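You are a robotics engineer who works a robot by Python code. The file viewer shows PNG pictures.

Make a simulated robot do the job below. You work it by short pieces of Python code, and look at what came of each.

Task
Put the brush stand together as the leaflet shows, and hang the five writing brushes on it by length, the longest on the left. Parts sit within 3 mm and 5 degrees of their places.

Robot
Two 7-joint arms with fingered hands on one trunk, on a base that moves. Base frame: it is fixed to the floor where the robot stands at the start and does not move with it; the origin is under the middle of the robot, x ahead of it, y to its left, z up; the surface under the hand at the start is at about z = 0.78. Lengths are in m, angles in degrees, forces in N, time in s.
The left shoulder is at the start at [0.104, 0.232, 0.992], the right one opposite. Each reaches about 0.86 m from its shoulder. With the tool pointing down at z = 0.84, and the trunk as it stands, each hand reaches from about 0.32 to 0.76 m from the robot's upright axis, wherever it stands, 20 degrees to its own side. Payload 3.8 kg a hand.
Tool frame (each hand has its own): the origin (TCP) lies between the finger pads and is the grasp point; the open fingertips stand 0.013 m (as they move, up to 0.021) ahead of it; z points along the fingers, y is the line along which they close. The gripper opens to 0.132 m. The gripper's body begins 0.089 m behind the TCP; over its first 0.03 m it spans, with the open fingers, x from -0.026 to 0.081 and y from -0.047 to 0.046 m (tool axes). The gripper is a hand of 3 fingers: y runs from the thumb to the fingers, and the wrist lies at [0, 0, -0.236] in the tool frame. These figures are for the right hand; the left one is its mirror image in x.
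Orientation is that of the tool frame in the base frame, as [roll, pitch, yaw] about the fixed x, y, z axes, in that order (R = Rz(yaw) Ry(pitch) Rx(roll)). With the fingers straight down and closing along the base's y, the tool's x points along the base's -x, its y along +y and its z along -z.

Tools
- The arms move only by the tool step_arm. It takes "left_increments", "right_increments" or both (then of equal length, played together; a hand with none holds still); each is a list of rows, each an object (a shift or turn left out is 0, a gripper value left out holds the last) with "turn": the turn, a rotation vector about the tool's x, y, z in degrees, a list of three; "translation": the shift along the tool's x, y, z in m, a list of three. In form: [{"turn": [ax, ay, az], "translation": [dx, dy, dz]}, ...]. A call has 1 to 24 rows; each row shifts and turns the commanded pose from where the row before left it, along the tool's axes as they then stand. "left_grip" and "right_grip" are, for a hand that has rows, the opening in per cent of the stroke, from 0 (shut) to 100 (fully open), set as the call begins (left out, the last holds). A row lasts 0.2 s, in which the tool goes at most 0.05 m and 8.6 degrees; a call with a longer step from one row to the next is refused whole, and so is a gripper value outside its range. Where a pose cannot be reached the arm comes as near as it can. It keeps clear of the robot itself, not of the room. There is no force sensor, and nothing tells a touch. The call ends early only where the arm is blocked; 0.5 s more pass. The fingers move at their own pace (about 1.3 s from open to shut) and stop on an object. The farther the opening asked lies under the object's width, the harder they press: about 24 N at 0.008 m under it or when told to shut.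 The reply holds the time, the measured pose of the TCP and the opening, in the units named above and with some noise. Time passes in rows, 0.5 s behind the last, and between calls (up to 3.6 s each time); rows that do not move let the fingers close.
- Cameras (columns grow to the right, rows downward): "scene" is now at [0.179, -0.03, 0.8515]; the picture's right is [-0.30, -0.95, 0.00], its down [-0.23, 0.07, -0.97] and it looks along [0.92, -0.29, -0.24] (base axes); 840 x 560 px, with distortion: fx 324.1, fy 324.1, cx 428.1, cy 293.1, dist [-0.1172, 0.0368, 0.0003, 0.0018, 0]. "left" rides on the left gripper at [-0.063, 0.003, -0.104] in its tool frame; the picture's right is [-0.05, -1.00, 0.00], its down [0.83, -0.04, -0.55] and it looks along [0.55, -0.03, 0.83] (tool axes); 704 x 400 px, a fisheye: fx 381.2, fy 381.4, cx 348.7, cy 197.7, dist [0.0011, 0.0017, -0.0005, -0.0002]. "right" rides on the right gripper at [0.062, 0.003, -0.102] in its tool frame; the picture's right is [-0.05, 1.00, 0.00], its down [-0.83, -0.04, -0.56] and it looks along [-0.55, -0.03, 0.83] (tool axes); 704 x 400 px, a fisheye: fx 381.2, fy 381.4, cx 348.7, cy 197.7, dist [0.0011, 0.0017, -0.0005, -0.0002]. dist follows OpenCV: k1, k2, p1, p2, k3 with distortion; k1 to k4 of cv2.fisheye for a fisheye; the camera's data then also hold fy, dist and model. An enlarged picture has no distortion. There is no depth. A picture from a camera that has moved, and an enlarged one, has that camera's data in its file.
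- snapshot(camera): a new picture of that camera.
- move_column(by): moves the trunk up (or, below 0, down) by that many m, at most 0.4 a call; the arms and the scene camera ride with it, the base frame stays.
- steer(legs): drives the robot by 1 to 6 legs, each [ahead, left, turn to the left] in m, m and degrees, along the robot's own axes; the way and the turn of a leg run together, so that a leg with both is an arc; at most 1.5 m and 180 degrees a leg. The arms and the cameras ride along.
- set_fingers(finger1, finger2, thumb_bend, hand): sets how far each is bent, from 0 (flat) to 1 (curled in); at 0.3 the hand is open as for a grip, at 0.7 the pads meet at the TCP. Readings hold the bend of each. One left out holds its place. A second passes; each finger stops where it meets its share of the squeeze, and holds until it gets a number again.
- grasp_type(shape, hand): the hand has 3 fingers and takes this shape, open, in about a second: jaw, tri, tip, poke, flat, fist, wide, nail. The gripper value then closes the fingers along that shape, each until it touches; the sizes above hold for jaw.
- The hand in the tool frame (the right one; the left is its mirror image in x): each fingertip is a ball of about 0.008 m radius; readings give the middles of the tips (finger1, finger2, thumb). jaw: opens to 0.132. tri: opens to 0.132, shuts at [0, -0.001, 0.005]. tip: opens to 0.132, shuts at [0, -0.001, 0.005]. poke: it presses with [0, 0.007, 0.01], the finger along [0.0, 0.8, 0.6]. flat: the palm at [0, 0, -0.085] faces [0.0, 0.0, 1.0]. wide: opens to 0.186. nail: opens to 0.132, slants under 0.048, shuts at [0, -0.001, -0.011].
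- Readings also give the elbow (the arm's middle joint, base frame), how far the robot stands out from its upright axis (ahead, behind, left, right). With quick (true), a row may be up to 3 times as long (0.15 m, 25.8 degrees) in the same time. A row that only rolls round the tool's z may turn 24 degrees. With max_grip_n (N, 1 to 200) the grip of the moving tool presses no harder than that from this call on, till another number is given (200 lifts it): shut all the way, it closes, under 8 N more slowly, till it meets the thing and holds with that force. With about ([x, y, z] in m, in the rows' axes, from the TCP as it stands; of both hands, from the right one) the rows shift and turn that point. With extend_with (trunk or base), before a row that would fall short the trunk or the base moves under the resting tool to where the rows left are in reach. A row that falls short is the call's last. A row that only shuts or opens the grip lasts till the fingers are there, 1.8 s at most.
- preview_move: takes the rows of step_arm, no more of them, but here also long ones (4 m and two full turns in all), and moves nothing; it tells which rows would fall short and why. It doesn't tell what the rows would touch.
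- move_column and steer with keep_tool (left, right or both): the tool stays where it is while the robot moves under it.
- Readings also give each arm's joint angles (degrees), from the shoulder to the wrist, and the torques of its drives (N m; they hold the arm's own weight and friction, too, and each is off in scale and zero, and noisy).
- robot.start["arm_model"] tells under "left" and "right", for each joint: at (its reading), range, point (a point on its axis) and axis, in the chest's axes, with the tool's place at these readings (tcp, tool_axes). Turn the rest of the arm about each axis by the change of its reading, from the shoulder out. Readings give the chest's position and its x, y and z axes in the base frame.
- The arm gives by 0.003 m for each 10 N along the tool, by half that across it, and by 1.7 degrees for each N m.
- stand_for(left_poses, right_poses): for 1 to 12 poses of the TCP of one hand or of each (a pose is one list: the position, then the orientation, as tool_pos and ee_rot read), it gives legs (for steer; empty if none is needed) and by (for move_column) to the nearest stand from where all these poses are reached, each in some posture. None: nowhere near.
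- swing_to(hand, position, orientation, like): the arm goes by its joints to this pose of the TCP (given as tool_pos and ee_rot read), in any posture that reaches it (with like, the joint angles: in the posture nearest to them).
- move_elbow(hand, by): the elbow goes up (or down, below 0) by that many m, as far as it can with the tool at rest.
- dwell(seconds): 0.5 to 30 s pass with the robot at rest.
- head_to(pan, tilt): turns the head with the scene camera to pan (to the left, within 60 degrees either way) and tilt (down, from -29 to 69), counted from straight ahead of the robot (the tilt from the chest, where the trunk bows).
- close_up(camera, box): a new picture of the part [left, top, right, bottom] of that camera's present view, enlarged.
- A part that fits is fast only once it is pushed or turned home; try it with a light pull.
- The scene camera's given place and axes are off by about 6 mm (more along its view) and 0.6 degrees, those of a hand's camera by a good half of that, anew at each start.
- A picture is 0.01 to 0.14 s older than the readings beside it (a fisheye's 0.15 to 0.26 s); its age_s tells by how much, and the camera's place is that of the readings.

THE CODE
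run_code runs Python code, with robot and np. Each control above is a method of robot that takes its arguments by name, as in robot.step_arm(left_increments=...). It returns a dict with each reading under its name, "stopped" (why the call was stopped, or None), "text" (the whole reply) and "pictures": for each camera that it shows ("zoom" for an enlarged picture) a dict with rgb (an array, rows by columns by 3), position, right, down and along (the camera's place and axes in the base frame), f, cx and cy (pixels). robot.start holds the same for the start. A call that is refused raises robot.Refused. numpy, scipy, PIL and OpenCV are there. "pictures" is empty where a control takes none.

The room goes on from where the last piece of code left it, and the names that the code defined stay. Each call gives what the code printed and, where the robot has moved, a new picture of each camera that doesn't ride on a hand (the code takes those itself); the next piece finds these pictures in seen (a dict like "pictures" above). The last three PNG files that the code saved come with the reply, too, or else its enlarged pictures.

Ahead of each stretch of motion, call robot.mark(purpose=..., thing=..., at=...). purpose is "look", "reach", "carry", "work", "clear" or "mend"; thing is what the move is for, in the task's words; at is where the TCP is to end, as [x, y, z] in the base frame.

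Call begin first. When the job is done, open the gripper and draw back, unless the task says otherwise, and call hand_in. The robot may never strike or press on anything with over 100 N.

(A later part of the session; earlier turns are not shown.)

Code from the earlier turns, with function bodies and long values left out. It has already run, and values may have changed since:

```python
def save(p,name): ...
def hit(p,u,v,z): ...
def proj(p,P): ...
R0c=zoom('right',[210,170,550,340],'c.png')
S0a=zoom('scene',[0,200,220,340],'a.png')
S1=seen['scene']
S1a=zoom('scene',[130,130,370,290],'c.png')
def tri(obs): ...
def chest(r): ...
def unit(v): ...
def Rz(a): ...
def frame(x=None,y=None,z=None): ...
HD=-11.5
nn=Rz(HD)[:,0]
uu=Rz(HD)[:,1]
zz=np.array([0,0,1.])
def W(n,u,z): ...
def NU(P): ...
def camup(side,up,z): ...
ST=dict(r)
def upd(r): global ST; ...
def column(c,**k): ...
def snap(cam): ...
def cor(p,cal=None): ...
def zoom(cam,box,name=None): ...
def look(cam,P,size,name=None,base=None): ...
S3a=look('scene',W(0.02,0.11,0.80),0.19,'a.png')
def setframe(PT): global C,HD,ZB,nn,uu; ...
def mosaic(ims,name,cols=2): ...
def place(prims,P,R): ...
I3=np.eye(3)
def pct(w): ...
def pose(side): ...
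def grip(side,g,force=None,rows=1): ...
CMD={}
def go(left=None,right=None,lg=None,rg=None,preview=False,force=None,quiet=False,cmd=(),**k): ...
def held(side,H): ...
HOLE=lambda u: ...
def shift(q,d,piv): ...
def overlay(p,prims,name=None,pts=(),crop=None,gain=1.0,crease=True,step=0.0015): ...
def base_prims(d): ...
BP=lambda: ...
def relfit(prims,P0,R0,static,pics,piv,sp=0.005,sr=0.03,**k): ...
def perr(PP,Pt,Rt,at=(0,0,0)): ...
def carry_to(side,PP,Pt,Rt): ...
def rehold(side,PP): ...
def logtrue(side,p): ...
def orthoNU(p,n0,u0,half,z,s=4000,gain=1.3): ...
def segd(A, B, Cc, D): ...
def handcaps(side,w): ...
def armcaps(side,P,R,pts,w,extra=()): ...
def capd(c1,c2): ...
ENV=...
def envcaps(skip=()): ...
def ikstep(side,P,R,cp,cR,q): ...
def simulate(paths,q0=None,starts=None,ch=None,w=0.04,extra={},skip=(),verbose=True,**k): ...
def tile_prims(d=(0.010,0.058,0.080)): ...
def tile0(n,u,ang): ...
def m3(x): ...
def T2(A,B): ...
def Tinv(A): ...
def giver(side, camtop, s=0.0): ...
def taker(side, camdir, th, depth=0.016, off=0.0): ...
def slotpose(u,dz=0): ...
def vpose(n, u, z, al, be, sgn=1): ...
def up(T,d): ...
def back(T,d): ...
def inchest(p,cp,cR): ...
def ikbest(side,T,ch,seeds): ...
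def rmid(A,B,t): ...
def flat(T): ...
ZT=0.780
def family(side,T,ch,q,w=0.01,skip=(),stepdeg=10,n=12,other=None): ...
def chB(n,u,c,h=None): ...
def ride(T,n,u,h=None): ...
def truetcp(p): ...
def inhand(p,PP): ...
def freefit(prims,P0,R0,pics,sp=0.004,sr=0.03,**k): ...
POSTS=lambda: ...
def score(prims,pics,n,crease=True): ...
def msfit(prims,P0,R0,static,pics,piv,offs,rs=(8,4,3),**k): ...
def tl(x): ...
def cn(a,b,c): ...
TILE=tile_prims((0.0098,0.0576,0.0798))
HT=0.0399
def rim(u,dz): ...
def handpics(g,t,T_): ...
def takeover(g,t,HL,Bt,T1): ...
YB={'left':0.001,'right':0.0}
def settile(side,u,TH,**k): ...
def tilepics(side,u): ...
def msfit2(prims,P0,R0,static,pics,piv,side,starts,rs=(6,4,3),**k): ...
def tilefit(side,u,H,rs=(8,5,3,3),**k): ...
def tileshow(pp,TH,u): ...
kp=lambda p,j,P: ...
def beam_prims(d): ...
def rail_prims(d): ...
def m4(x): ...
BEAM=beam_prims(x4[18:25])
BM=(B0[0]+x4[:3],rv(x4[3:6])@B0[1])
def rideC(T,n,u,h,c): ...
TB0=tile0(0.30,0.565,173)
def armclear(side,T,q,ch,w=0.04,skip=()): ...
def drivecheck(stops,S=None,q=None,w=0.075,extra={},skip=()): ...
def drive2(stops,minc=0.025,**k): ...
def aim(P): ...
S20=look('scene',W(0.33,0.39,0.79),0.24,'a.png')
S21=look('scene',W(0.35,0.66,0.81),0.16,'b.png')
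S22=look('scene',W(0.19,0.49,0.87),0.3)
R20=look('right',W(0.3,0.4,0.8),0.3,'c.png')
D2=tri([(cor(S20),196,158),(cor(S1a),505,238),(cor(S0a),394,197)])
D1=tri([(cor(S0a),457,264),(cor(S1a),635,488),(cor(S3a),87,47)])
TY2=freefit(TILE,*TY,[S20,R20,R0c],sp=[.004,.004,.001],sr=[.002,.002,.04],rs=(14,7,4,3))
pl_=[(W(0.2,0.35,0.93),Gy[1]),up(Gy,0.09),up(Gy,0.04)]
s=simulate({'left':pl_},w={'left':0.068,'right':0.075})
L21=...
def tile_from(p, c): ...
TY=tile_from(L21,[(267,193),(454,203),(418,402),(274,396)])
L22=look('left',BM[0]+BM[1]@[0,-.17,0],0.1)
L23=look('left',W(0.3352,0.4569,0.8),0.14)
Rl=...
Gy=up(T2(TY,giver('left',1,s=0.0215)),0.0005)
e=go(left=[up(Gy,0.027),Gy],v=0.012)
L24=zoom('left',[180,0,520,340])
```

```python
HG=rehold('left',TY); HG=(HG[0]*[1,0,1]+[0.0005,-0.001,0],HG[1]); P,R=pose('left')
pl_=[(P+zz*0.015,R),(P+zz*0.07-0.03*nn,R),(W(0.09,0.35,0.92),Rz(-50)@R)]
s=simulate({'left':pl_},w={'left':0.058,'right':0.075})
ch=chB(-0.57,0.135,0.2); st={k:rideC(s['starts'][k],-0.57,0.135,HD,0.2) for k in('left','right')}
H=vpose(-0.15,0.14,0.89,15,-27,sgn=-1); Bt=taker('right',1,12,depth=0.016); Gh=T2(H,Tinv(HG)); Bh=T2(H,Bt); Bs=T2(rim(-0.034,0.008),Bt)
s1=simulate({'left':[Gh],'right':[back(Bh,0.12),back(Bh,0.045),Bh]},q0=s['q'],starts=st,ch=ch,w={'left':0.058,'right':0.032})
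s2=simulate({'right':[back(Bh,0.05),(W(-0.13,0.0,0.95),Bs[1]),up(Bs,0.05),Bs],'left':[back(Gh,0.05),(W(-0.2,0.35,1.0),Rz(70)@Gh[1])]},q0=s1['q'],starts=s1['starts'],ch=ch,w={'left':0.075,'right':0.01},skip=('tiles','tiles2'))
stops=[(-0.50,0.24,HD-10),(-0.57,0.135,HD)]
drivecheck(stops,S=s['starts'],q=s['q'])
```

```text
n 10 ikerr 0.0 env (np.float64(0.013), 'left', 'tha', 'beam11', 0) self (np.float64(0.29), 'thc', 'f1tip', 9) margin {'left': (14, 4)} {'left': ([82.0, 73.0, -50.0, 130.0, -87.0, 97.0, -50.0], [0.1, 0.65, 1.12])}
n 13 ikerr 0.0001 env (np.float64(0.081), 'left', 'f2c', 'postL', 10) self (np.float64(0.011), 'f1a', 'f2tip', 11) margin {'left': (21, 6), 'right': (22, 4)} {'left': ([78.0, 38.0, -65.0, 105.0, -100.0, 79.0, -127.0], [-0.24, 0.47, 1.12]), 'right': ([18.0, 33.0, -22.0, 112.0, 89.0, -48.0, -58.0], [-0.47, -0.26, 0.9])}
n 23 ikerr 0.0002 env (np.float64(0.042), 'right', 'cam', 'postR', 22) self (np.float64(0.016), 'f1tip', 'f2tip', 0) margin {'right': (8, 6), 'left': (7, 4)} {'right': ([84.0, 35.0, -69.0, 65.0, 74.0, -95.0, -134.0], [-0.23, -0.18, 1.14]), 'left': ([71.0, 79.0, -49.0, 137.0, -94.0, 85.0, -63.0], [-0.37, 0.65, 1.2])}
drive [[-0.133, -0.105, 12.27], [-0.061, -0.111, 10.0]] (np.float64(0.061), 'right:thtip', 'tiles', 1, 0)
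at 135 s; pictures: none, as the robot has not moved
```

```python
robot.mark(purpose='carry',thing='yellow tile',at=list(Gh[0]))
go(left=pl_,v=0.035,force=16)
if ST['left_gripper_width']>0.048:
    column(0.2); drive2(stops); upd(robot.head_to(pan=-8,tilt=30))
    s1=simulate({'left':[Gh],'right':[back(Bh,0.12),back(Bh,0.05)]},w={'left':0.058,'right':0.032})
    if s1['err']<0.002 and s1['self'][0]>0.02:
        go(left=[Gh],right=[back(Bh,0.12),back(Bh,0.05)],rg=pct(0.032))
        T_=held('left',HG); ph=handpics('left','right',T_)
        T1=msfit(TILE,*T_,None,ph,None,[T_[1]@np.array(o) for o in((0,0,0),(.002,0,0),(-.002,0,0),(0,0,.002),(0,0,-.002))],rs=(14,7,4,3))
        HL=inhand(ph[2],T1); print(HL)
        mosaic([overlay(p,place(TILE,*T1),gain=1.3) for p in ph[::2]],'a.png')
```

```text
left tcp nuz [0.0898 0.3486 0.9182] z [ 0.012 -0.004 -1.   ] x [-0.534  0.845 -0.01 ] w 0.0526 q [79.1, 71.9, -46.4, 130.5, -88.3, 98.7, -49.7] elb [0.1   0.645 1.108]
   err mm [-0.2 -1.4 -1.8] deg [-0.44 -0.39  0.26] tq [10.72, 5.55, 5.68, -0.37, 0.03, -0.04, -0.03] t 137.8
drive [[-0.133, -0.105, 12.27], [-0.061, -0.111, 10.0]] (np.float64(0.071), 'left:f2b', 'roll', 1, 0)
base [-0.5675  0.1327] 0.030302582477595763
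n 13 ikerr 0.0002 env (np.float64(0.081), 'left', 'f2c', 'postL', 10) self (np.float64(0.026), 'f1b', 'f2tip', 12) margin {'left': (15, 6), 'right': (21, 4)} {'left': ([75.0, 37.0, -61.0, 106.0, -102.0, 83.0, -127.0], [-0.24, 0.47, 1.1]), 'right': ([12.0, 31.0, -11.0, 116.0, 91.0, -57.0, -60.0], [-0.5, -0.27, 0.9])}
left tcp nuz [-0.1616  0.1223  0.9055] z [ 0.004 -0.265 -0.964] x [ 0.457  0.858 -0.234] w 0.0526 q [73.7, 35.8, -59.5, 105.4, -103.1, 84.1, -127.5] elb [-0.24   0.469  1.092]
   err mm [-1.9  0.1  1. ] deg [-0.21  0.1   0.  ] tq [15.17, 4.13, 6.84, 2.0, -0.02, -0.39, 0.04] t 146.8
right tcp nuz [-0.1742  0.0684  0.909 ] z [ 0.256  0.934 -0.249] x [-0.967  0.248 -0.064] w 0.0312 q [12.3, 31.3, -11.3, 115.3, 91.2, -57.5, -60.3] elb [-0.5   -0.272  0.899]
   err mm [ 0.9  0.3 -0.3] deg [0.13 0.15 0.12] tq [6.03, 5.03, 3.8, 5.2, 0.52, 0.41, -0.02] t 146.8
372 290 381 370 324 
(array([-0.0048, -0.0014,  0.0754]), array([[-0.0062,  0.9746,  0.224 ],
       [ 0.9993, -0.002 ,  0.036 ],
       [ 0.0355,  0.2241, -0.9739]]))
at 147 s; pictures: scene, a.png
```

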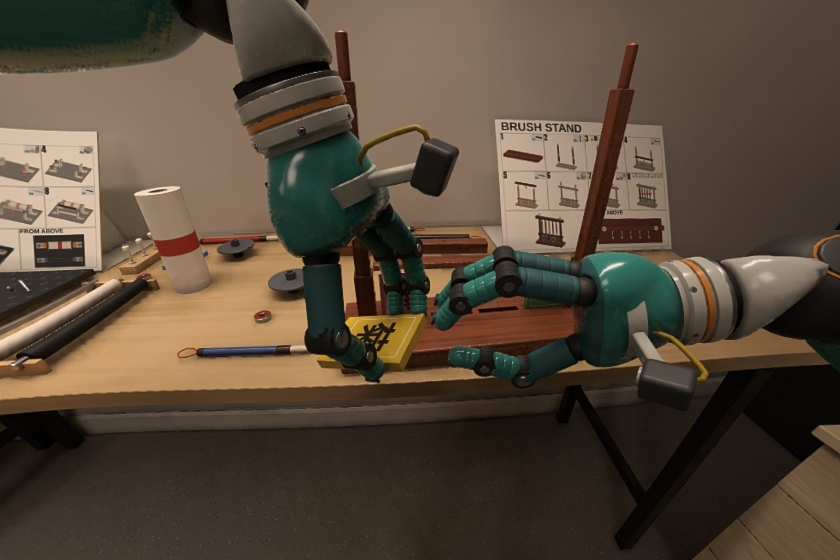

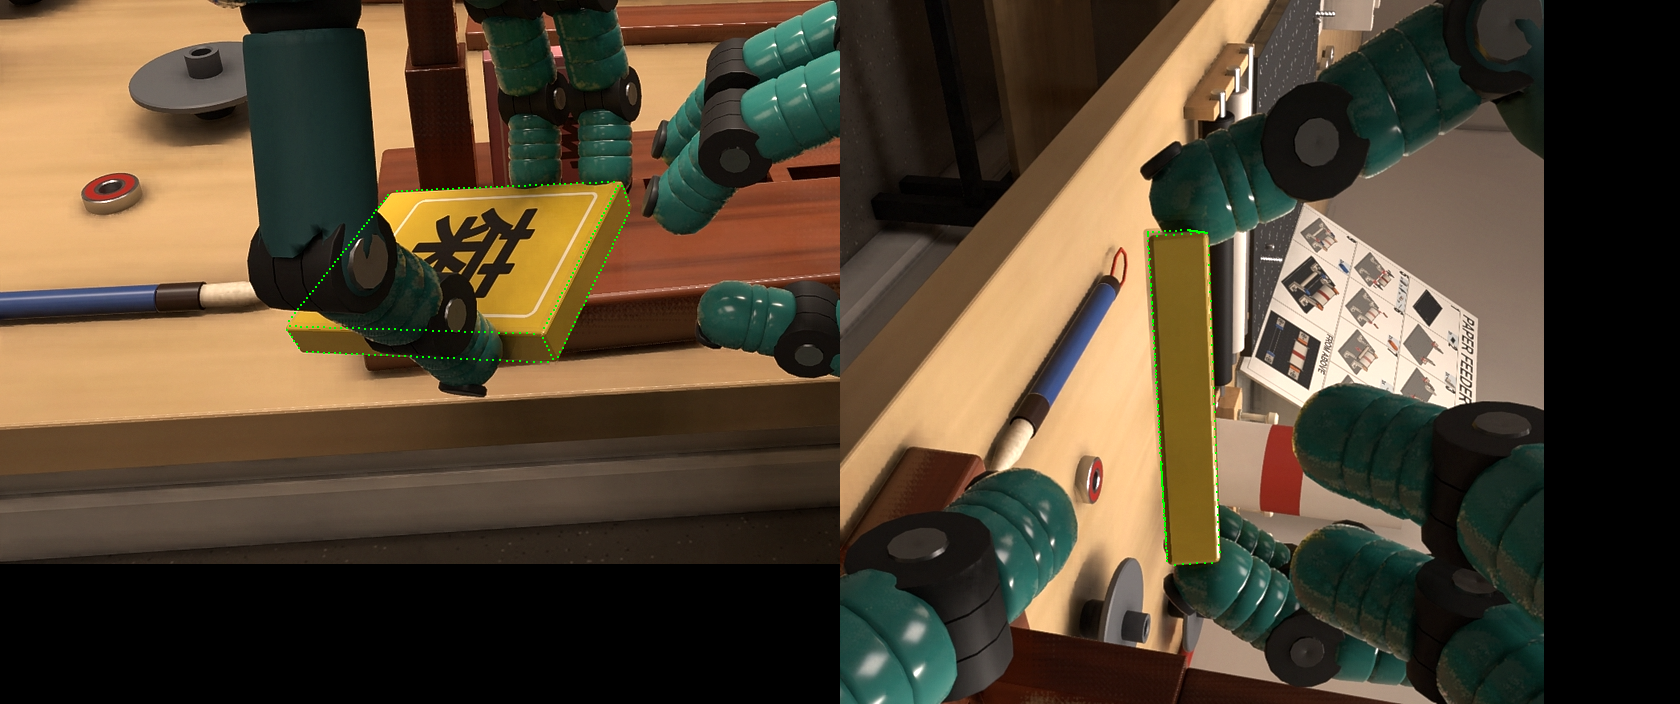

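```python
YB['right']=0.0007
robot.mark(purpose='reach',thing='yellow tile',at=list(T2(T1,Bt)[0]))
HL=takeover('left','right',HL,Bt,T1)
Bs=T2(rim(-0.034,0.006),Tinv(HL)); Lp=pose('left'); Rp=pose('right')
pr2=[back(Rp,0.055),(W(-0.13,0.0,0.95),Bs[1]),up(Bs,0.06),up(Bs,0.03),Bs]
Ltr=(W(-0.19,0.26,1.02),Rz(-12)@frame(x=-nn,z=-zz))
pl2=[(back(Lp,0.045)[0]+0.02*uu,Lp[1]),Ltr]
s2=simulate({'left':pl2,'right':pr2},w={'left':0.075,'right':0.01},skip=('tiles','tiles2'))
print(armclear('right',Bs,s2['q']['right'],chest(ST),0.01,('tiles','tiles2')))
```

```text
right tcp nuz [-0.1633  0.1124  0.8969] z [ 0.271  0.92  -0.284] x [-0.963  0.262 -0.069] w 0.0312 q [16.0, 27.7, -17.5, 114.2, 81.3, -54.2, -54.3] elb [-0.48  -0.246  0.89 ]
   err mm [-0.5 -0.1 -0.8] deg [-0.23 -0.32  0.16] tq [7.46, 3.11, 3.48, 5.03, 0.39, 0.52, 0.01] t 148.1
right width 0.0055 [[0.0118, 0.0112, 0.0058], [-0.0124, 0.0112, 0.0046], [-0.0006, -0.0093, 0.0035]] [0.68, 0.68, 0.69]
left width 0.0754 [[-0.0124, 0.0461, 0.0051], [0.0122, 0.0449, 0.0047], [0.0003, -0.0468, 0.0034]] [0.47, 0.47, 0.47]
fit n [131, 92, 80] rms 0.62 {'left0': [-0.8, -1.7, -0.7], 'right1': [3.5, 2.8, -0.2], 'scene2': [-2.2, -0.7, 1.0]}
(array([-0.0007, -0.0004,  0.0238]), array([[ 0.0013,  0.9812,  0.1928],
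       [ 0.9995, -0.0074,  0.0312],
       [ 0.0321,  0.1927, -0.9807]]))
n 23 ikerr 0.0002 env (np.float64(0.043), 'right', 'cam', 'postR', 20) self (np.float64(0.017), 'f1tip', 'f2tip', 0) margin {'left': (16, 6), 'right': (6, 6)} {'left': ([88.0, 57.0, -58.0, 119.0, -83.0, 99.0, -21.0], [-0.26, 0.55, 1.21]), 'right': ([83.0, 33.0, -68.0, 62.0, 74.0, -95.0, -135.0], [-0.22, -0.17, 1.13])}
(np.float64(0.043), 'cam', 'postR')
at 151 s; pictures: scene, a.png
```

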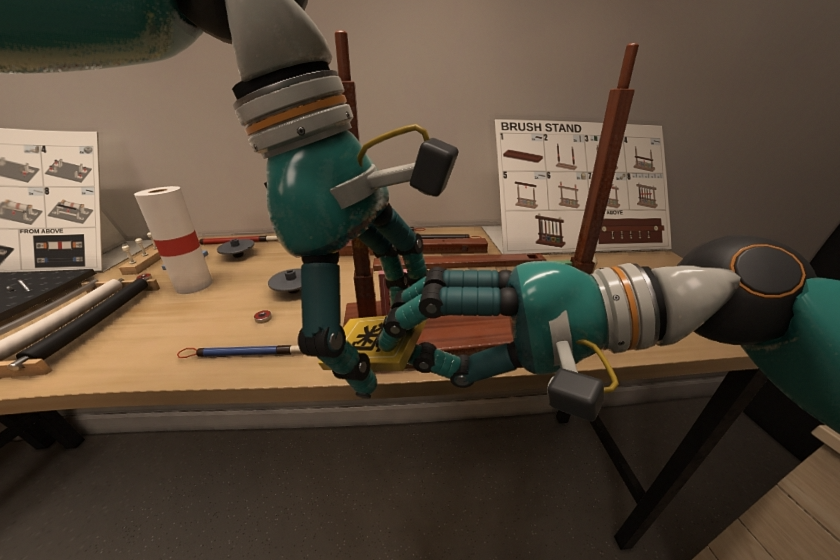

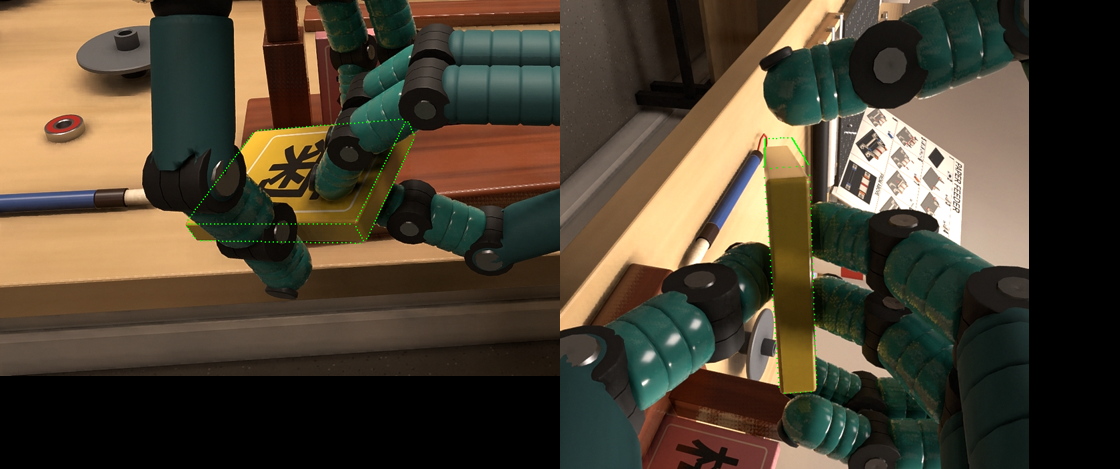

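```python
HL=Tinv(Bt); HL=(HL[0]+[0.001,-0.0005,-0.001],HL[1]); Bs=T2(rim(-0.034,0.009),Tinv(HL))
pr2=[back(Rp,0.055),(W(-0.13,0.0,0.96),Bs[1]),up(Bs,0.075),up(Bs,0.035),Bs]
robot.mark(purpose='carry',thing='yellow tile',at=list(Bs[0]-0.019*zz))
go(left=pl2,right=pr2)
DONE=[0.102,-0.102]
STAT=lambda: BP()+POSTS()+sum([place(TILE,*rim(u,-0.0098)) for u in DONE],[])
def tilefit(side,u,H,rs=(8,5,3,3),wide=False,**k):
    pp=tilepics(side,u)
    for p in pp: p['nomask']=True
    T=held(side,H); stat=STAT()
    starts=[(nn*a,nn*a) for a in(0,0.0015,-0.0015,0.003,-0.003)]
    if wide: starts+=[(uu*a+zz*b,0*nn) for a,b in((.0025,0),(-.0025,0),(0,.003),(0,-.003))]
    TH=msfit2(TILE,*T,stat,pp,W(0,u,ZB),side,starts,rs=rs,sp=0.003,sr=0.02,**k)
    d,a=perr(TH,*rim(u,0),(0,0,-HT)); return pp,TH,d,a
def tileshow(pp,TH,u):
    mosaic([overlay(pp[2],place(TILE,*TH)+STAT(),gain=1.5,crop=(0,130,840,450),step=0.003),overlay(pp[1],place(TILE,*TH)+STAT(),gain=1.3,step=0.003,crop=(200,0,500,704)).rotate(90,expand=True)],'a.png',cols=1)
pp,TH,d,a=tilefit('right',-0.034,HL,rs=(16,8,4,3),wide=True,keep=lambda p,j,P:P[2]>ZB-0.0005); tileshow(pp,TH,-0.034)
```

```text
left tcp nuz [-0.1866  0.2577  1.0198] z [ 0.001  0.005 -1.   ] x [-0.978  0.207 -0.   ] w 0.0755 q [85.9, 54.9, -56.2, 117.9, -84.2, 101.1, -20.5] elb [-0.26   0.54   1.194]
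   err mm [ 3.4 -2.3 -0.2] deg [ 0.31 -0.08  0.07] tq [14.1, 4.29, 5.79, -0.61, -0.02, 0.04, -0.05] t 156.3
right tcp nuz [-0.002  -0.0315  0.8855] z [-0.004 -0.207 -0.978] x [-0.009 -0.978  0.207] w 0.0055 q [85.6, 35.7, -72.4, 65.7, 76.8, -93.1, -132.2] elb [-0.224 -0.181  1.149]
   err mm [-1.5  0.7  0.9] deg [ 0.04  0.14 -0.54] tq [17.5, 5.83, 6.09, 0.92, -0.26, -0.18, -0.02] t 156.3
469 546 484 545 480 523 413 400 476 
part off (n,u,z) mm [1.77 1.56 7.17] deg [-0.78 -2.29  0.09]
at 156 s; pictures: scene, a.png
```

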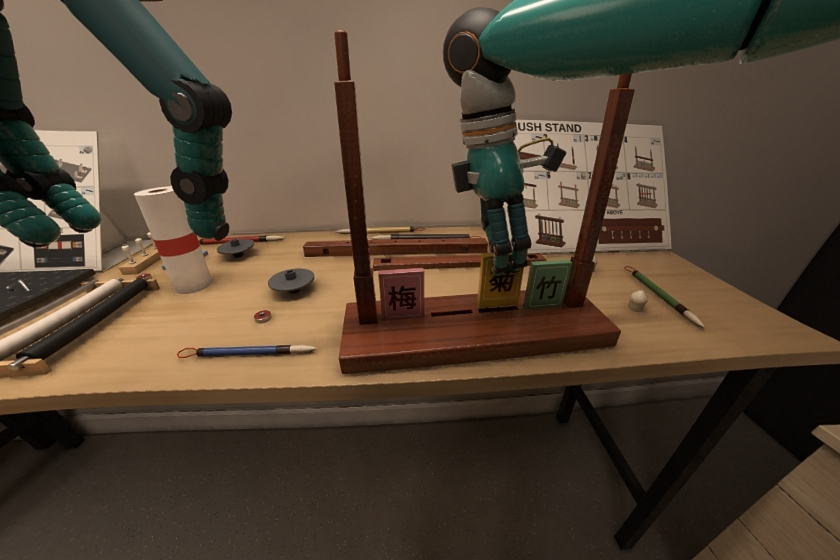

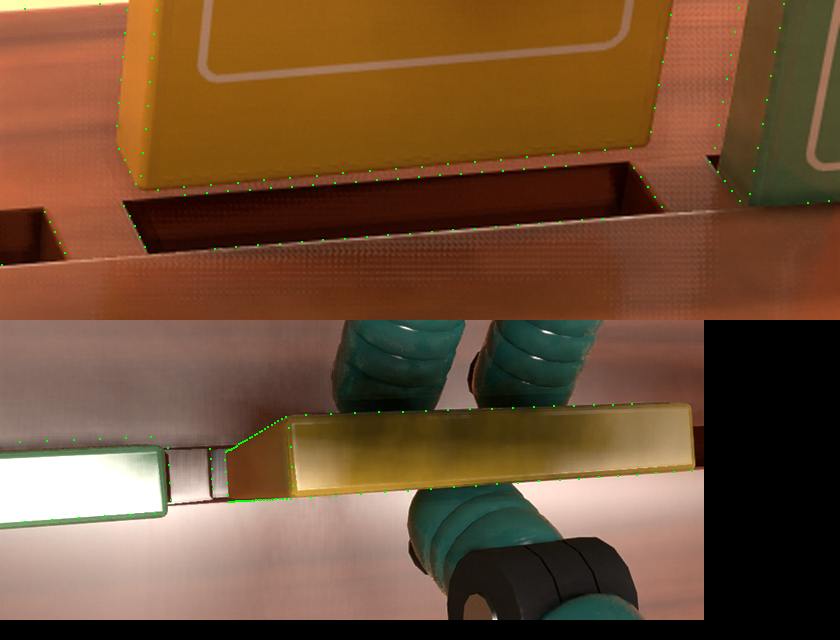

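```python
q=pp[1]['_q']; print(NU(q['position']),NU(cor(pp[1])['position']))
print(proj(q,[W(-.0056,-.0635,ZB),W(.0056,-.0635,ZB)]), proj(q,[TH[0]+TH[1]@[s*.0049,.0288,-HT] for s in(1,-1)]), NU(TH[0]+TH[1]@[0,.0288,-HT]))
c=proj(q,W(0,-.0635,ZB))[0].astype(int)
Z=look('right',W(0,-0.066,0.815),0.045); Z['_q']=None
qq=cor(Z); qq.update({k:q[k] for k in('position','right','down','along')}); Z['_q']=qq
overlay(Z,place(TILE,*TH)+STAT(),'a.png',gain=1.4,step=0.002)
```

```text
[-0.0011 -0.0761  1.003 ] [-0.0026 -0.0765  1.0074]
[[378.2889 209.9818]
 [324.0501 213.1416]] [[367.177  225.0348]
 [318.133  228.134 ]] [ 0.0018 -0.0612  0.8155]
at 156 s; pictures: a.png
```

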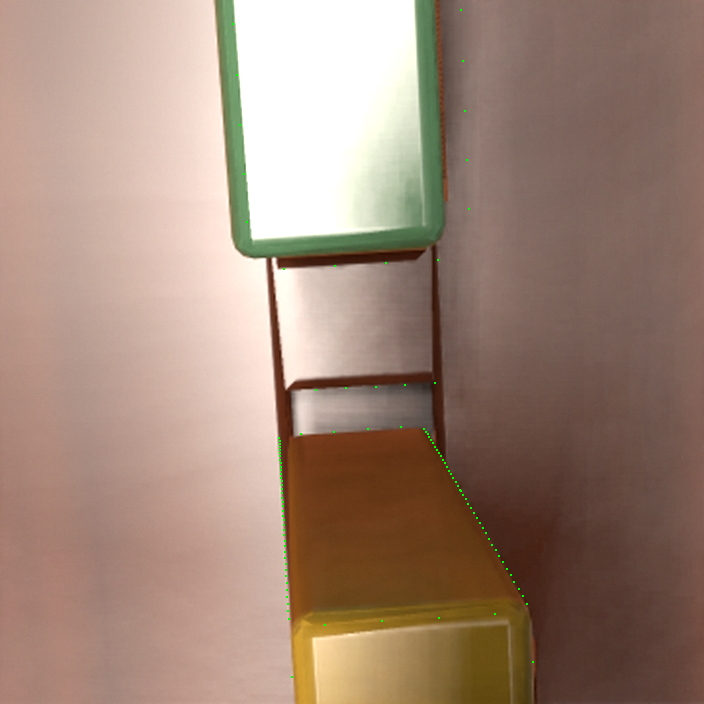

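```python
TH=(TH[0]-0.0011*nn+0.0002*uu,TH[1]); HL=rehold('right',TH)
A=carry_to('right',TH,*rim(-0.034,0.003))
go(right=[up(A,0.0025),A],v=0.003,w=1.5)
def tilezoom(side,u,ue):
    a=look('scene',W(0,u,0.815),0.09); b=look(side,W(0,ue,0.812),0.04)
    mosaic([overlay(a,None,gain=1.5,crop=(0,130,840,450)),overlay(b,None,gain=1.4,crop=(150,0,554,704)).rotate(90,expand=True)],'a.png',cols=1); return a,b
pp,TH,d,a=tilefit('right',-0.034,HL,keep=lambda p,j,P:P[2]>ZB-0.0005); za,zb=tilezoom('right',-0.034,-0.064)
```

```text
right tcp nuz [ 0.0011 -0.0358  0.8818] z [-0.042 -0.193 -0.98 ] x [ 0.    -0.981  0.193] w 0.0055 q [85.5, 34.4, -72.0, 61.4, 78.2, -93.5, -135.6] elb [-0.221 -0.173  1.146]
   err mm [ 1.  -1.6  0.5] deg [ 0.07 -0.08  0.15] tq [17.54, 5.41, 5.84, 0.81, -0.24, -0.15, -0.08] t 157.3
399 500 416 467 437 
part off (n,u,z) mm [ 1.51 -0.4   2.95] deg [0.3  0.07 0.89]
at 157 s; pictures: scene, a.png
```

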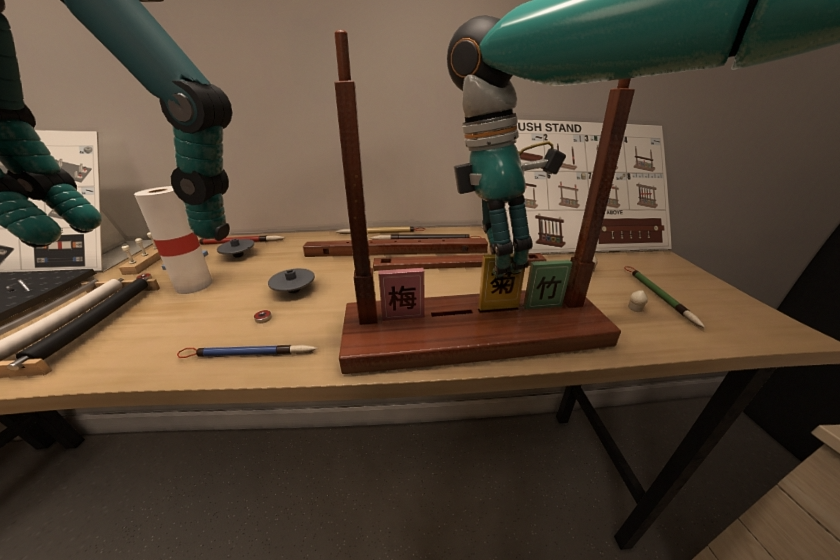

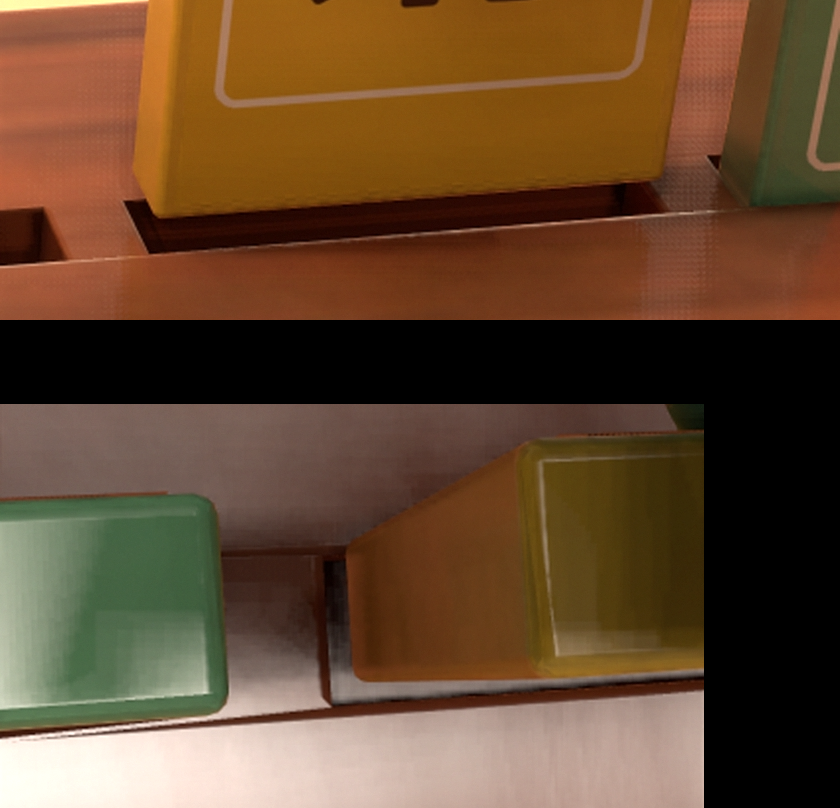

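```python
P,R=CMD['right']; go(right=[(P+0.0011*nn-0.0018*zz,R)],v=0.002,cmd=True)
za,zb=tilezoom('right',-0.034,-0.064)
```

```text
right tcp nuz [ 0.0035 -0.0357  0.8796] z [-0.038 -0.193 -0.98 ] x [ 0.    -0.981  0.193] w 0.0055 q [85.4, 34.2, -72.1, 60.9, 78.0, -93.3, -135.9] elb [-0.225 -0.171  1.142]
   err mm [ 2.2 -1.4  0.1] deg [ 0.07 -0.29  0.21] tq [18.36, 5.37, 5.88, 0.59, -0.2, -0.21, -0.08] t 158.3
at 158 s; pictures: scene, a.png
```

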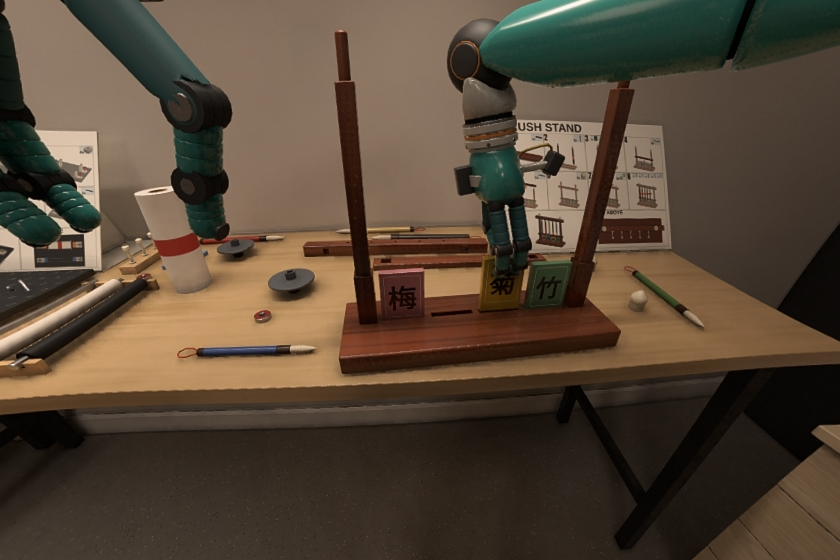

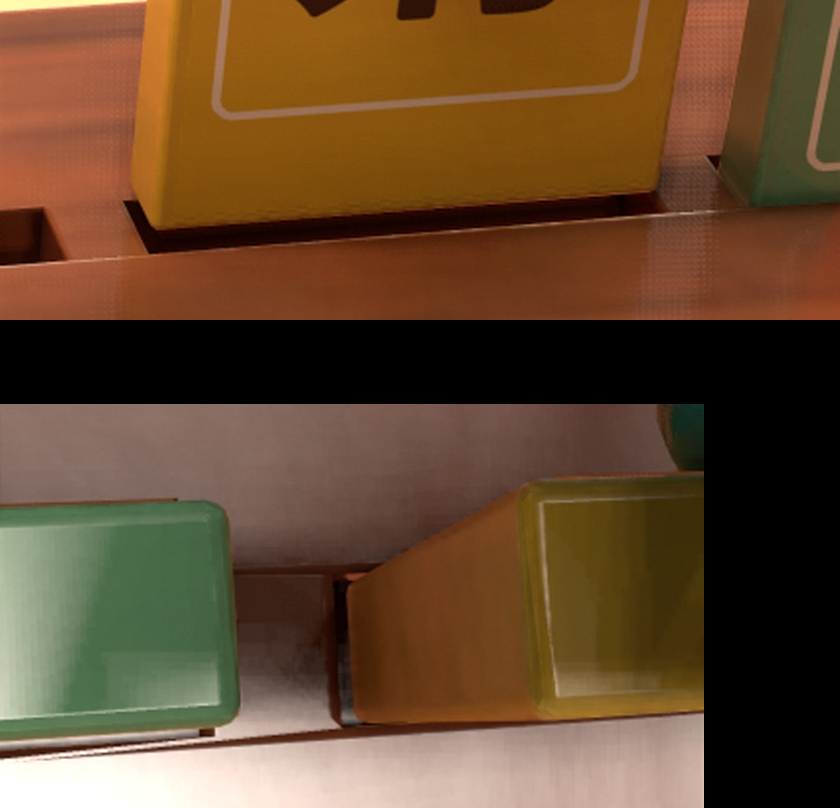

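```python
def seat(side,h):
    P,R=CMD[side]; z0=pose(side)[0][2]; t0=np.array(ST[side+'_joint torques'])
    go(**{side:[(P-(h+0.0035)*zz,R)]},v=0.003,cmd=True)
    lag=(h+0.0035)-(z0-pose(side)[0][2]); print('lag',lag)
    return lag
lag=seat('right',0.002); za,zb=tilezoom('right',-0.034,-0.064)
```

```text
right tcp nuz [ 0.0013 -0.0348  0.8741] z [-0.039 -0.194 -0.98 ] x [ 0.001 -0.981  0.194] w 0.0055 q [85.0, 34.0, -72.2, 60.8, 77.7, -92.9, -135.9] elb [-0.221 -0.173  1.144]
   err mm [ 0.  -0.6  0. ] deg [ 0.02 -0.26  0.23] tq [17.62, 5.44, 5.74, 0.44, -0.22, -0.15, -0.08] t 159.3
lag -2.9837882179866923e-05
at 159 s; pictures: scene, a.png
```

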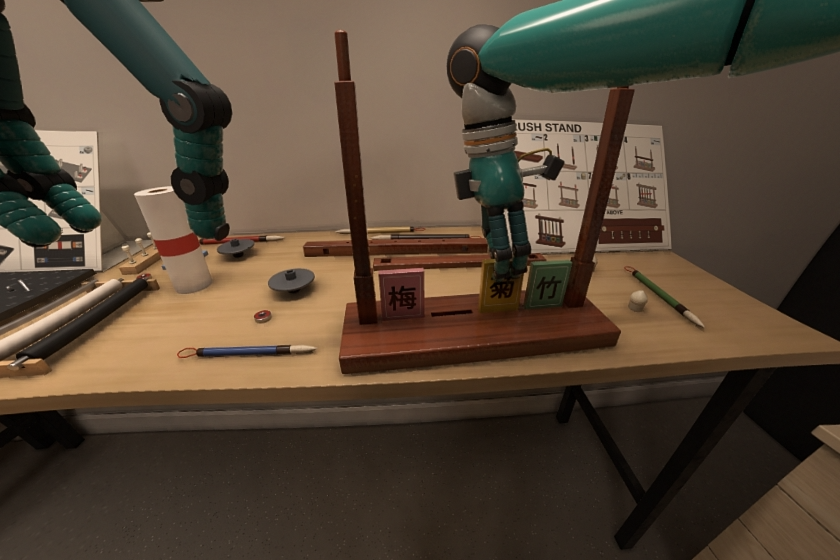

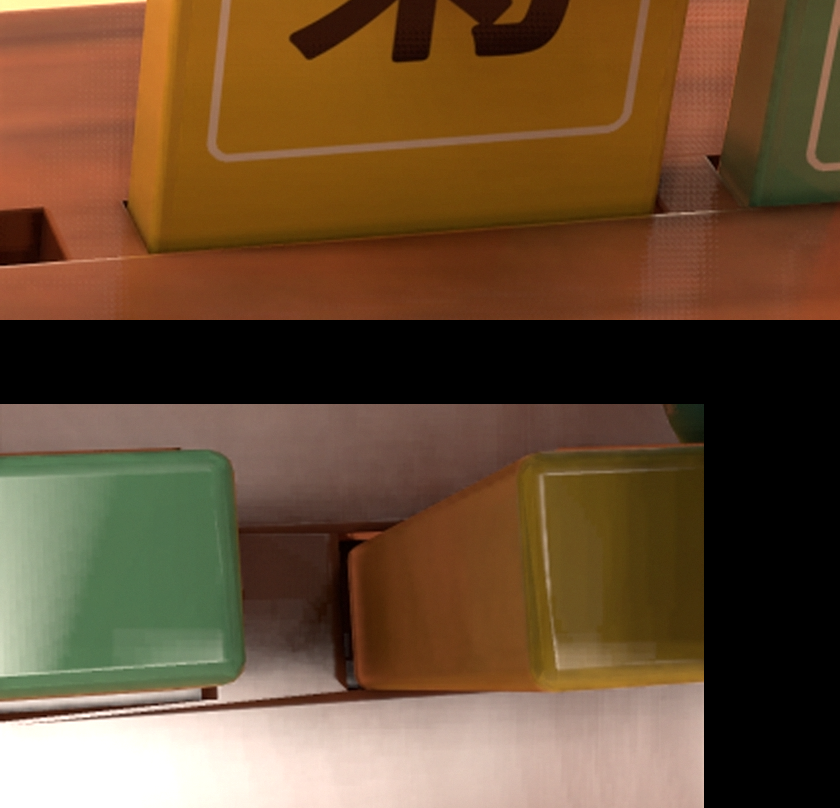

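```python
P,R=CMD['right']; go(right=[(P-0.0078*zz,R)],v=0.004,cmd=True)
robot.mark(purpose='clear',thing='yellow tile',at=list(back(pose('right'),0.05)[0]))
grip('right',pct(0.031)); DONE.append(-0.034)
sc=snap('scene')
a_=tri([(cor(S1),118,25),(cor(sc),98,131)]); b_=hit(cor(S1),132,212,ZT); print('leaf2',NU(a_[0]),a_[1],NU(b_),NU(hit(cor(S21),236,157,ZT)))
for i in range(8):
    ENV['leafB%d'%i]=(b_+uu*(0.012+0.04*i)+nn*(0.01+0.002*i),a_[0]+uu*(0.012+0.04*i)+nn*(0.01+0.002*i),0.013)
TB=freefit(TILE,*TB0,[L23,S1a,R20,S0a],sp=[.005,.005,.0005],sr=[.001,.001,.05],cs=(0.0015,0.002),rs=(30,16,8,4)); print(NU(TB[0]),Rz(-HD)@TB[1][:,2])
print('holder',[NU(hit(cor(S21),*c,0.796)).round(3) for c in((85,463),(243,488))],NU(hit(cor(S1a),378,158,0.796)))
mosaic([overlay(L23,place(TILE,*TB),gain=1.3,crop=(0,200,400,600)),overlay(look('scene',W(0,-0.034,0.845),0.2),None,gain=1.4).resize((600,400))],'a.png')
```

```text
right tcp nuz [ 0.002  -0.0352  0.8671] z [-0.039 -0.193 -0.98 ] x [-0.    -0.981  0.193] w 0.0056 q [84.9, 33.4, -73.9, 59.8, 78.5, -91.3, -136.1] elb [-0.224 -0.174  1.142]
   err mm [ 0.8 -0.9  0.9] deg [ 0.04 -0.27  0.17] tq [15.92, 5.55, 5.36, 0.76, -0.12, 0.0, -0.01] t 160.4
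right width 0.0305 [[0.0124, 0.0229, 0.0049], [-0.0122, 0.0231, 0.0053], [0.0002, -0.0251, 0.0037]] [0.61, 0.61, 0.61]
leaf2 [0.4477 0.7334 1.0473] [0.0002 0.0002] [0.2969 0.7506 0.78  ] [0.4985 0.8259 0.78  ]
fit n [18, 45, 54, 70] rms 0.63 {'left0': [2.7, -0.1, -2.3], 'right1': [3.2, -2.9, 1.7], 'scene2': [-2.5, 2.2, -0.4], 'scene3': [-4.0, 0.8, -4.4]}
[0.3072 0.564  0.7856] [-0.9912  0.1322 -0.0001]
holder [array([0.275, 0.686, 0.796]), array([0.274, 0.651, 0.796])] [0.4781 0.6463 0.796 ]
at 162 s; pictures: scene, a.png
```

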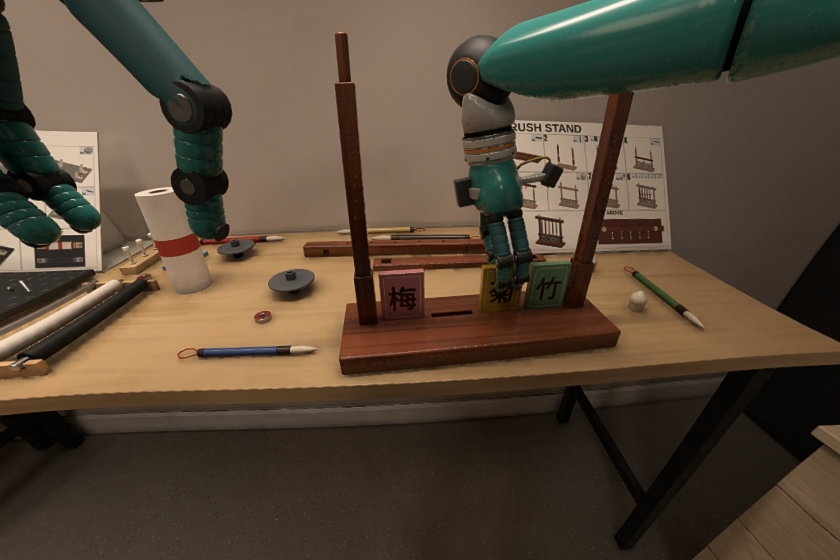

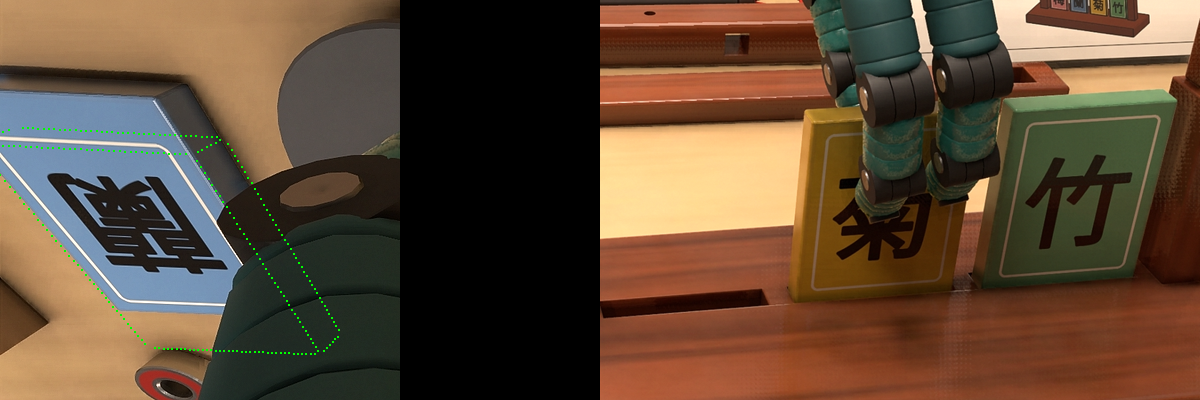

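```python
h_=lambda u,v:hit(cor(L23),u,v,ZT+0.0098)
fr,nl=h_(155,297),h_(117,510); e1=unit(unit(h_(0,290)-fr)+unit(nl-h_(223,512))); print(np.linalg.norm(fr-nl))
TB=flat(((fr+nl)/2,frame(x=zz,z=np.cross(zz,e1)))); print(NU(TB[0]),Rz(-HD)@TB[1][:,2])
ENV['holder']=(W(0.29,0.668,0.781),W(0.47,0.664,0.781),0.022); ENV['pegs']=(W(0.295,0.668,0.825),W(0.46,0.664,0.825),0.008); ENV['pegs2']=(W(0.295,0.668,0.81),W(0.46,0.664,0.81),0.008)
Gb=T2(TB,giver('left',0,s=0.0)); cs=armcaps('left',*Gb,None,0.068); print(capd([c for c in cs if c[0][:2]=='th'],envcaps()),capd([c for c in cs if c[0][0]=='f'],envcaps()))
Rp=pose('right'); Lp=pose('left')
RW=(W(-0.21,-0.03,1.0),camup('right',-nn,unit(uu+0.25*nn-0.3*zz)))
pr_=[back(Rp,0.045),(W(-0.13,-0.02,0.98),Rp[1]),RW]
s0=simulate({'right':pr_},w={'left':0.075,'right':0.03},skip=('tiles','tiles2'))
for n_,u_,dh,c in((-0.36,0.45,-15,0.15),(-0.36,0.5,-20,0.15),(-0.36,0.55,-25,0.15),(-0.36,0.5,-15,0.14)):
    h=HD+dh; ch=chB(n_,u_,c,h); st={s:rideC(s0['starts'][s],n_,u_,h,c) for s in('left','right')}; print('==',n_,u_,dh,c,NU(st['left'][0]).round(2),NU(st['right'][0]).round(2),armclear('right',st['right'],s0['q']['right'],ch,0.03),armclear('left',st['left'],s0['q']['left'],ch,0.075))
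    s=simulate({'left':[(W(0.2,0.63,0.97),Gb[1]),(W(0.32,0.6,0.92),Gb[1]),up(Gb,0.07),up(Gb,0.04)]},q0=s0['q'],starts=st,ch=ch,w={'left':0.068,'right':0.035})
    print(armclear('left',Gb,ikstep('left',*Gb,*ch,s['q']['left'])[0],ch,0.068,[k for k in ENV if k[:4] in('disc','hold','pegs')]))
```

```text
0.09936842687839476
[0.3201 0.5664 0.7845] [-0.9935  0.1141  0.    ]
(np.float64(0.011185943334351961), 'thb', 'disc2_3') (np.float64(0.019915150163006545), 'f2b', 'holder')
n 22 ikerr 0.0 env (np.float64(0.044), 'right', 'cam', 'postR', 0) self (np.float64(0.167), 'cam', 'fore1', 3) margin {'right': (4, 5)} {'right': ([19.0, 88.0, -30.0, 125.0, 160.0, -31.0, -97.0], [-0.49, -0.43, 1.15])}
== -0.36 0.45 -15 0.15 [0.04 0.47 0.97] [-0.06  0.2   0.95] (np.float64(0.04), 'f2b', 'postL') (np.float64(0.077), 'f1b', 'roll')
n 13 ikerr 0.0002 env (np.float64(0.028), 'left', 'thb', 'roll', 4) self (np.float64(0.223), 'thc', 'f1tip', 0) margin {'left': (13, 6)} {'left': ([87.0, 48.0, -65.0, 52.0, -96.0, 86.0, -59.0], [0.07, 0.72, 1.09])}
(np.float64(0.076), 'palm', 'roll')
== -0.36 0.5 -20 0.15 [0.04 0.49 0.97] [-0.08  0.22  0.95] (np.float64(0.074), 'f2c', 'postL') (np.float64(0.077), 'f1b', 'roll')
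n 12 ikerr 0.0002 env (np.float64(0.032), 'left', 'thb', 'roll', 4) self (np.float64(0.225), 'thc', 'f1tip', 0) margin {'left': (13, 6)} {'left': ([85.0, 50.0, -65.0, 57.0, -96.0, 86.0, -53.0], [0.09, 0.75, 1.09])}
(np.float64(0.076), 'palm', 'roll')
== -0.36 0.55 -25 0.15 [0.04 0.5  0.97] [-0.1   0.25  0.95] (np.float64(0.111), 'f2b', 'postL') (np.float64(0.08), 'f1b', 'roll')
n 12 ikerr 0.0002 env (np.float64(0.032), 'left', 'f2b', 'pegs', 11) self (np.float64(0.225), 'thc', 'f1tip', 0) margin {'left': (13, 6)} {'left': ([84.0, 52.0, -64.0, 60.0, -96.0, 86.0, -47.0], [0.11, 0.77, 1.09])}
(np.float64(0.076), 'palm', 'roll')
== -0.36 0.5 -15 0.14 [0.04 0.52 0.96] [-0.06  0.25  0.94] (np.float64(0.051), 'plate', 'postL') (np.float64(0.095), 'f1tip', 'roll')
n 12 ikerr 0.0002 env (np.float64(0.032), 'left', 'f2b', 'pegs', 11) self (np.float64(0.222), 'thc', 'f1tip', 0) margin {'left': (13, 6)} {'left': ([91.0, 43.0, -66.0, 49.0, -96.0, 87.0, -56.0], [0.07, 0.74, 1.09])}
(np.float64(0.076), 'palm', 'roll')
at 162 s; pictures: none, as the robot has not moved
```

```python
stops=[(-0.52,0.40,HD-12),(-0.36,0.52,HD-22)]
legs,worst=drivecheck(stops,S=s0['starts'],q=s0['q'])
if worst[0]>0.03:
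    go(right=pr_)
    robot.mark(purpose='reach',thing='blue tile',at=list(Gb[0]))
    drive2(stops); column(0.15); aim(W(0.33,0.6,0.8))
    S25=look('scene',W(0.37,0.665,0.81),0.2); S26=look('scene',W(0.32,0.566,0.79),0.16)
    pl_=[(W(0.2,0.625,0.97),Gb[1]),(W(0.32,0.6,0.92),Gb[1]),up(Gb,0.075),up(Gb,0.045)]
    s=simulate({'left':pl_},w={'left':0.068,'right':0.035})
    if s['env'][0]>0.02 and s['err']<0.002:
        go(left=pl_,lg=pct(0.068))
        L25=zoom('left',[130,0,570,400]); overlay(L25,place(TILE,*TB),'a.png'); save(S25,'b.png')
```

```text
drive [[0.02, 0.272, -12.03], [0.118, 0.162, -10.0]] (np.float64(0.089), 'right:f2c', 'postL', 2, 29)
right tcp nuz [-0.2092 -0.0328  0.9981] z [ 0.227  0.933 -0.28 ] x [-0.974  0.217 -0.066] w 0.0313 q [12.7, 81.8, -19.6, 124.8, 147.2, -34.6, -85.6] elb [-0.502 -0.427  1.117]
   err mm [ 0.8 -2.8 -1.9] deg [-0.03  0.05  0.34] tq [6.12, 10.12, 5.95, 1.5, 0.37, 0.01, -0.1] t 166.3
drive [[0.02, 0.272, -12.03], [0.118, 0.162, -10.0]] (np.float64(0.088), 'right:f2c', 'postL', 2, 29)
base [-0.3596  0.5173] -21.7696974175224
n 12 ikerr 0.0002 env (np.float64(0.031), 'left', 'thb', 'roll', 4) self (np.float64(0.226), 'thc', 'f1tip', 0) margin {'left': (9, 6)} {'left': ([86.0, 55.0, -60.0, 65.0, -99.0, 89.0, -47.0], [0.11, 0.77, 1.09])}
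left tcp nuz [0.319  0.5664 0.8367] z [-0.003  0.002 -1.   ] x [-0.994  0.112  0.004] w 0.0674 q [86.6, 55.1, -61.4, 65.1, -97.5, 87.8, -46.7] elb [0.107 0.771 1.089]
   err mm [-1.1  0.  -1.3] deg [0.12 0.2  0.1 ] tq [16.2, 7.47, 5.65, 0.89, -0.06, -0.1, 0.05] t 176.5
at 177 s; pictures: scene, a.png, b.png
```

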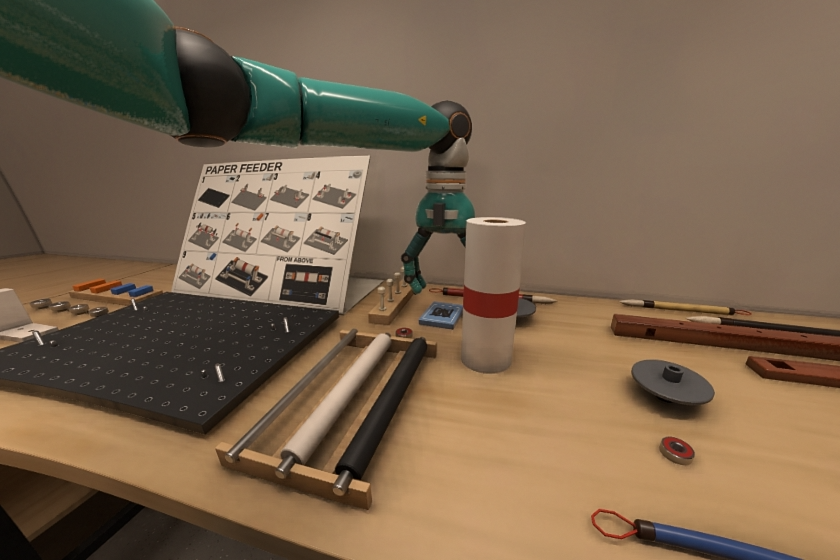

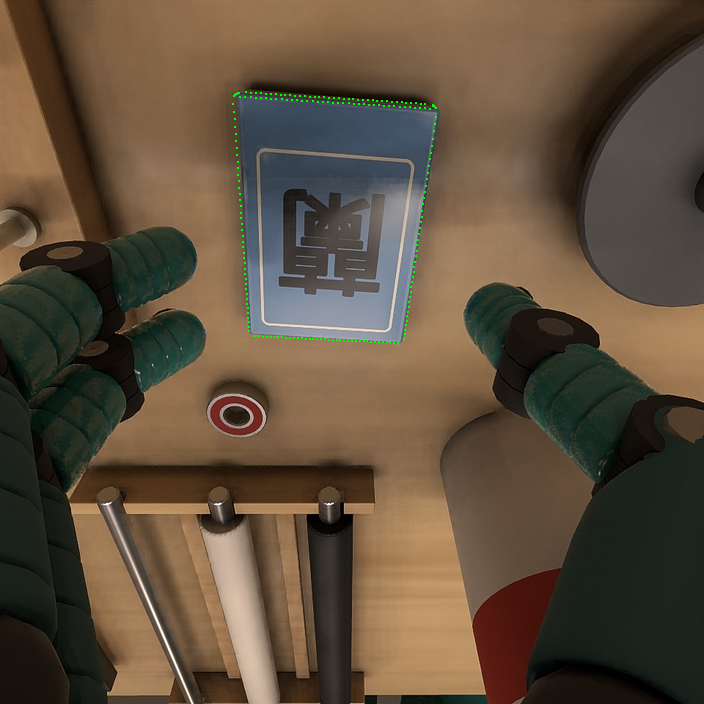

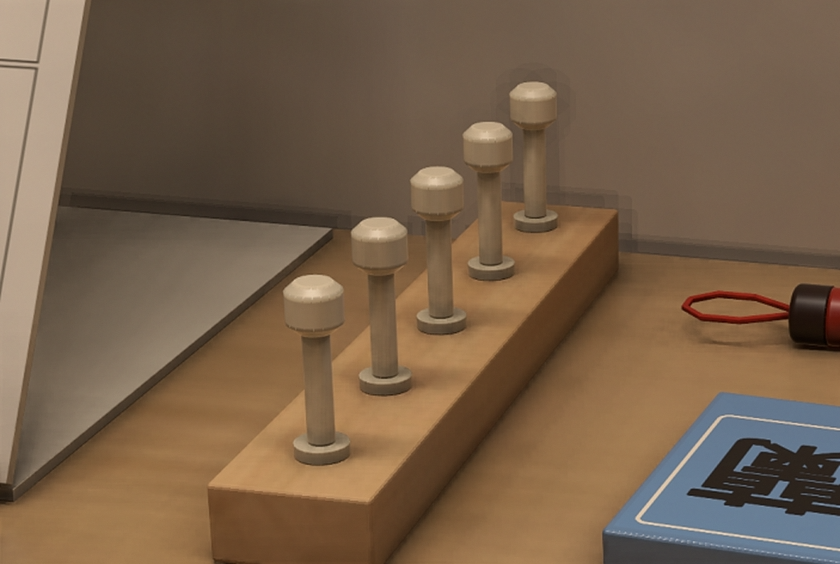

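```python
L26=look('left',W(0.35,0.668,0.815),0.13); L27=look('left',W(0.43,0.54,0.79),0.12); S27=look('scene',W(0.44,0.52,0.79),0.28)
Gb=up(Gb,0.0005)
e=go(left=[up(Gb,0.025),Gb],v=0.014)
if e<0.004: grip('left',0,force=16)
L28=zoom('left',[180,0,520,340])
mosaic([overlay(L28,place(TILE,*TB)).resize((500,500)),overlay(L26,None,gain=1.3).resize((500,500))],'a.png')
HG=rehold('left',TB); HG=(HG[0]*[1,0,1]+[0.0,-0.001,0],HG[1]); P,R=pose('left')
pl_=[(P+zz*0.015,R),(P+zz*0.09+0.015*uu,R),(W(0.22,0.625,0.95),Rz(10)@R),(W(0.06,0.53,0.94),Rz(35)@R)]
s=simulate({'left':pl_},w={'left':0.058,'right':0.035},skip=[k for k in ENV if k[:4]=='disc'],extra={'left':[('tile',(-.02,0,.01),(.02,0,.01),0.032)]})
stops=[(-0.52,0.40,HD-12),(-0.57,0.135,HD)]; drivecheck(stops,S=s['starts'],q=s['q'])
```

```text
Traceback (most recent call last):
  File "code104", line 2, in <module>
    L26=look('left',W(0.35,0.668,0.815),0.13); L27=look('left',W(0.43,0.54,0.79),0.12); S27=look('scene',W(0.44,0.52,0.79),0.28)
                                                   ~~~~^^^^^^^^^^^^^^^^^^^^^^^^^^^^^^^
  File "code17", line 22, in look
    return zoom(cam,np.round(box),name)
  File "code17", line 13, in zoom
    p=robot.close_up(camera=cam,box=[float(b) for b in box])['pictures']['zoom']; p['cam']=cam
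      ~~~~~~~~~~~~~~^^^^^^^^^^^^^^^^^^^^^^^^^^^^^^^^^^^^^^^^
Refused: -19.0 is not a number from 0 to 400
at 177 s; pictures: 671_zoom.png
```

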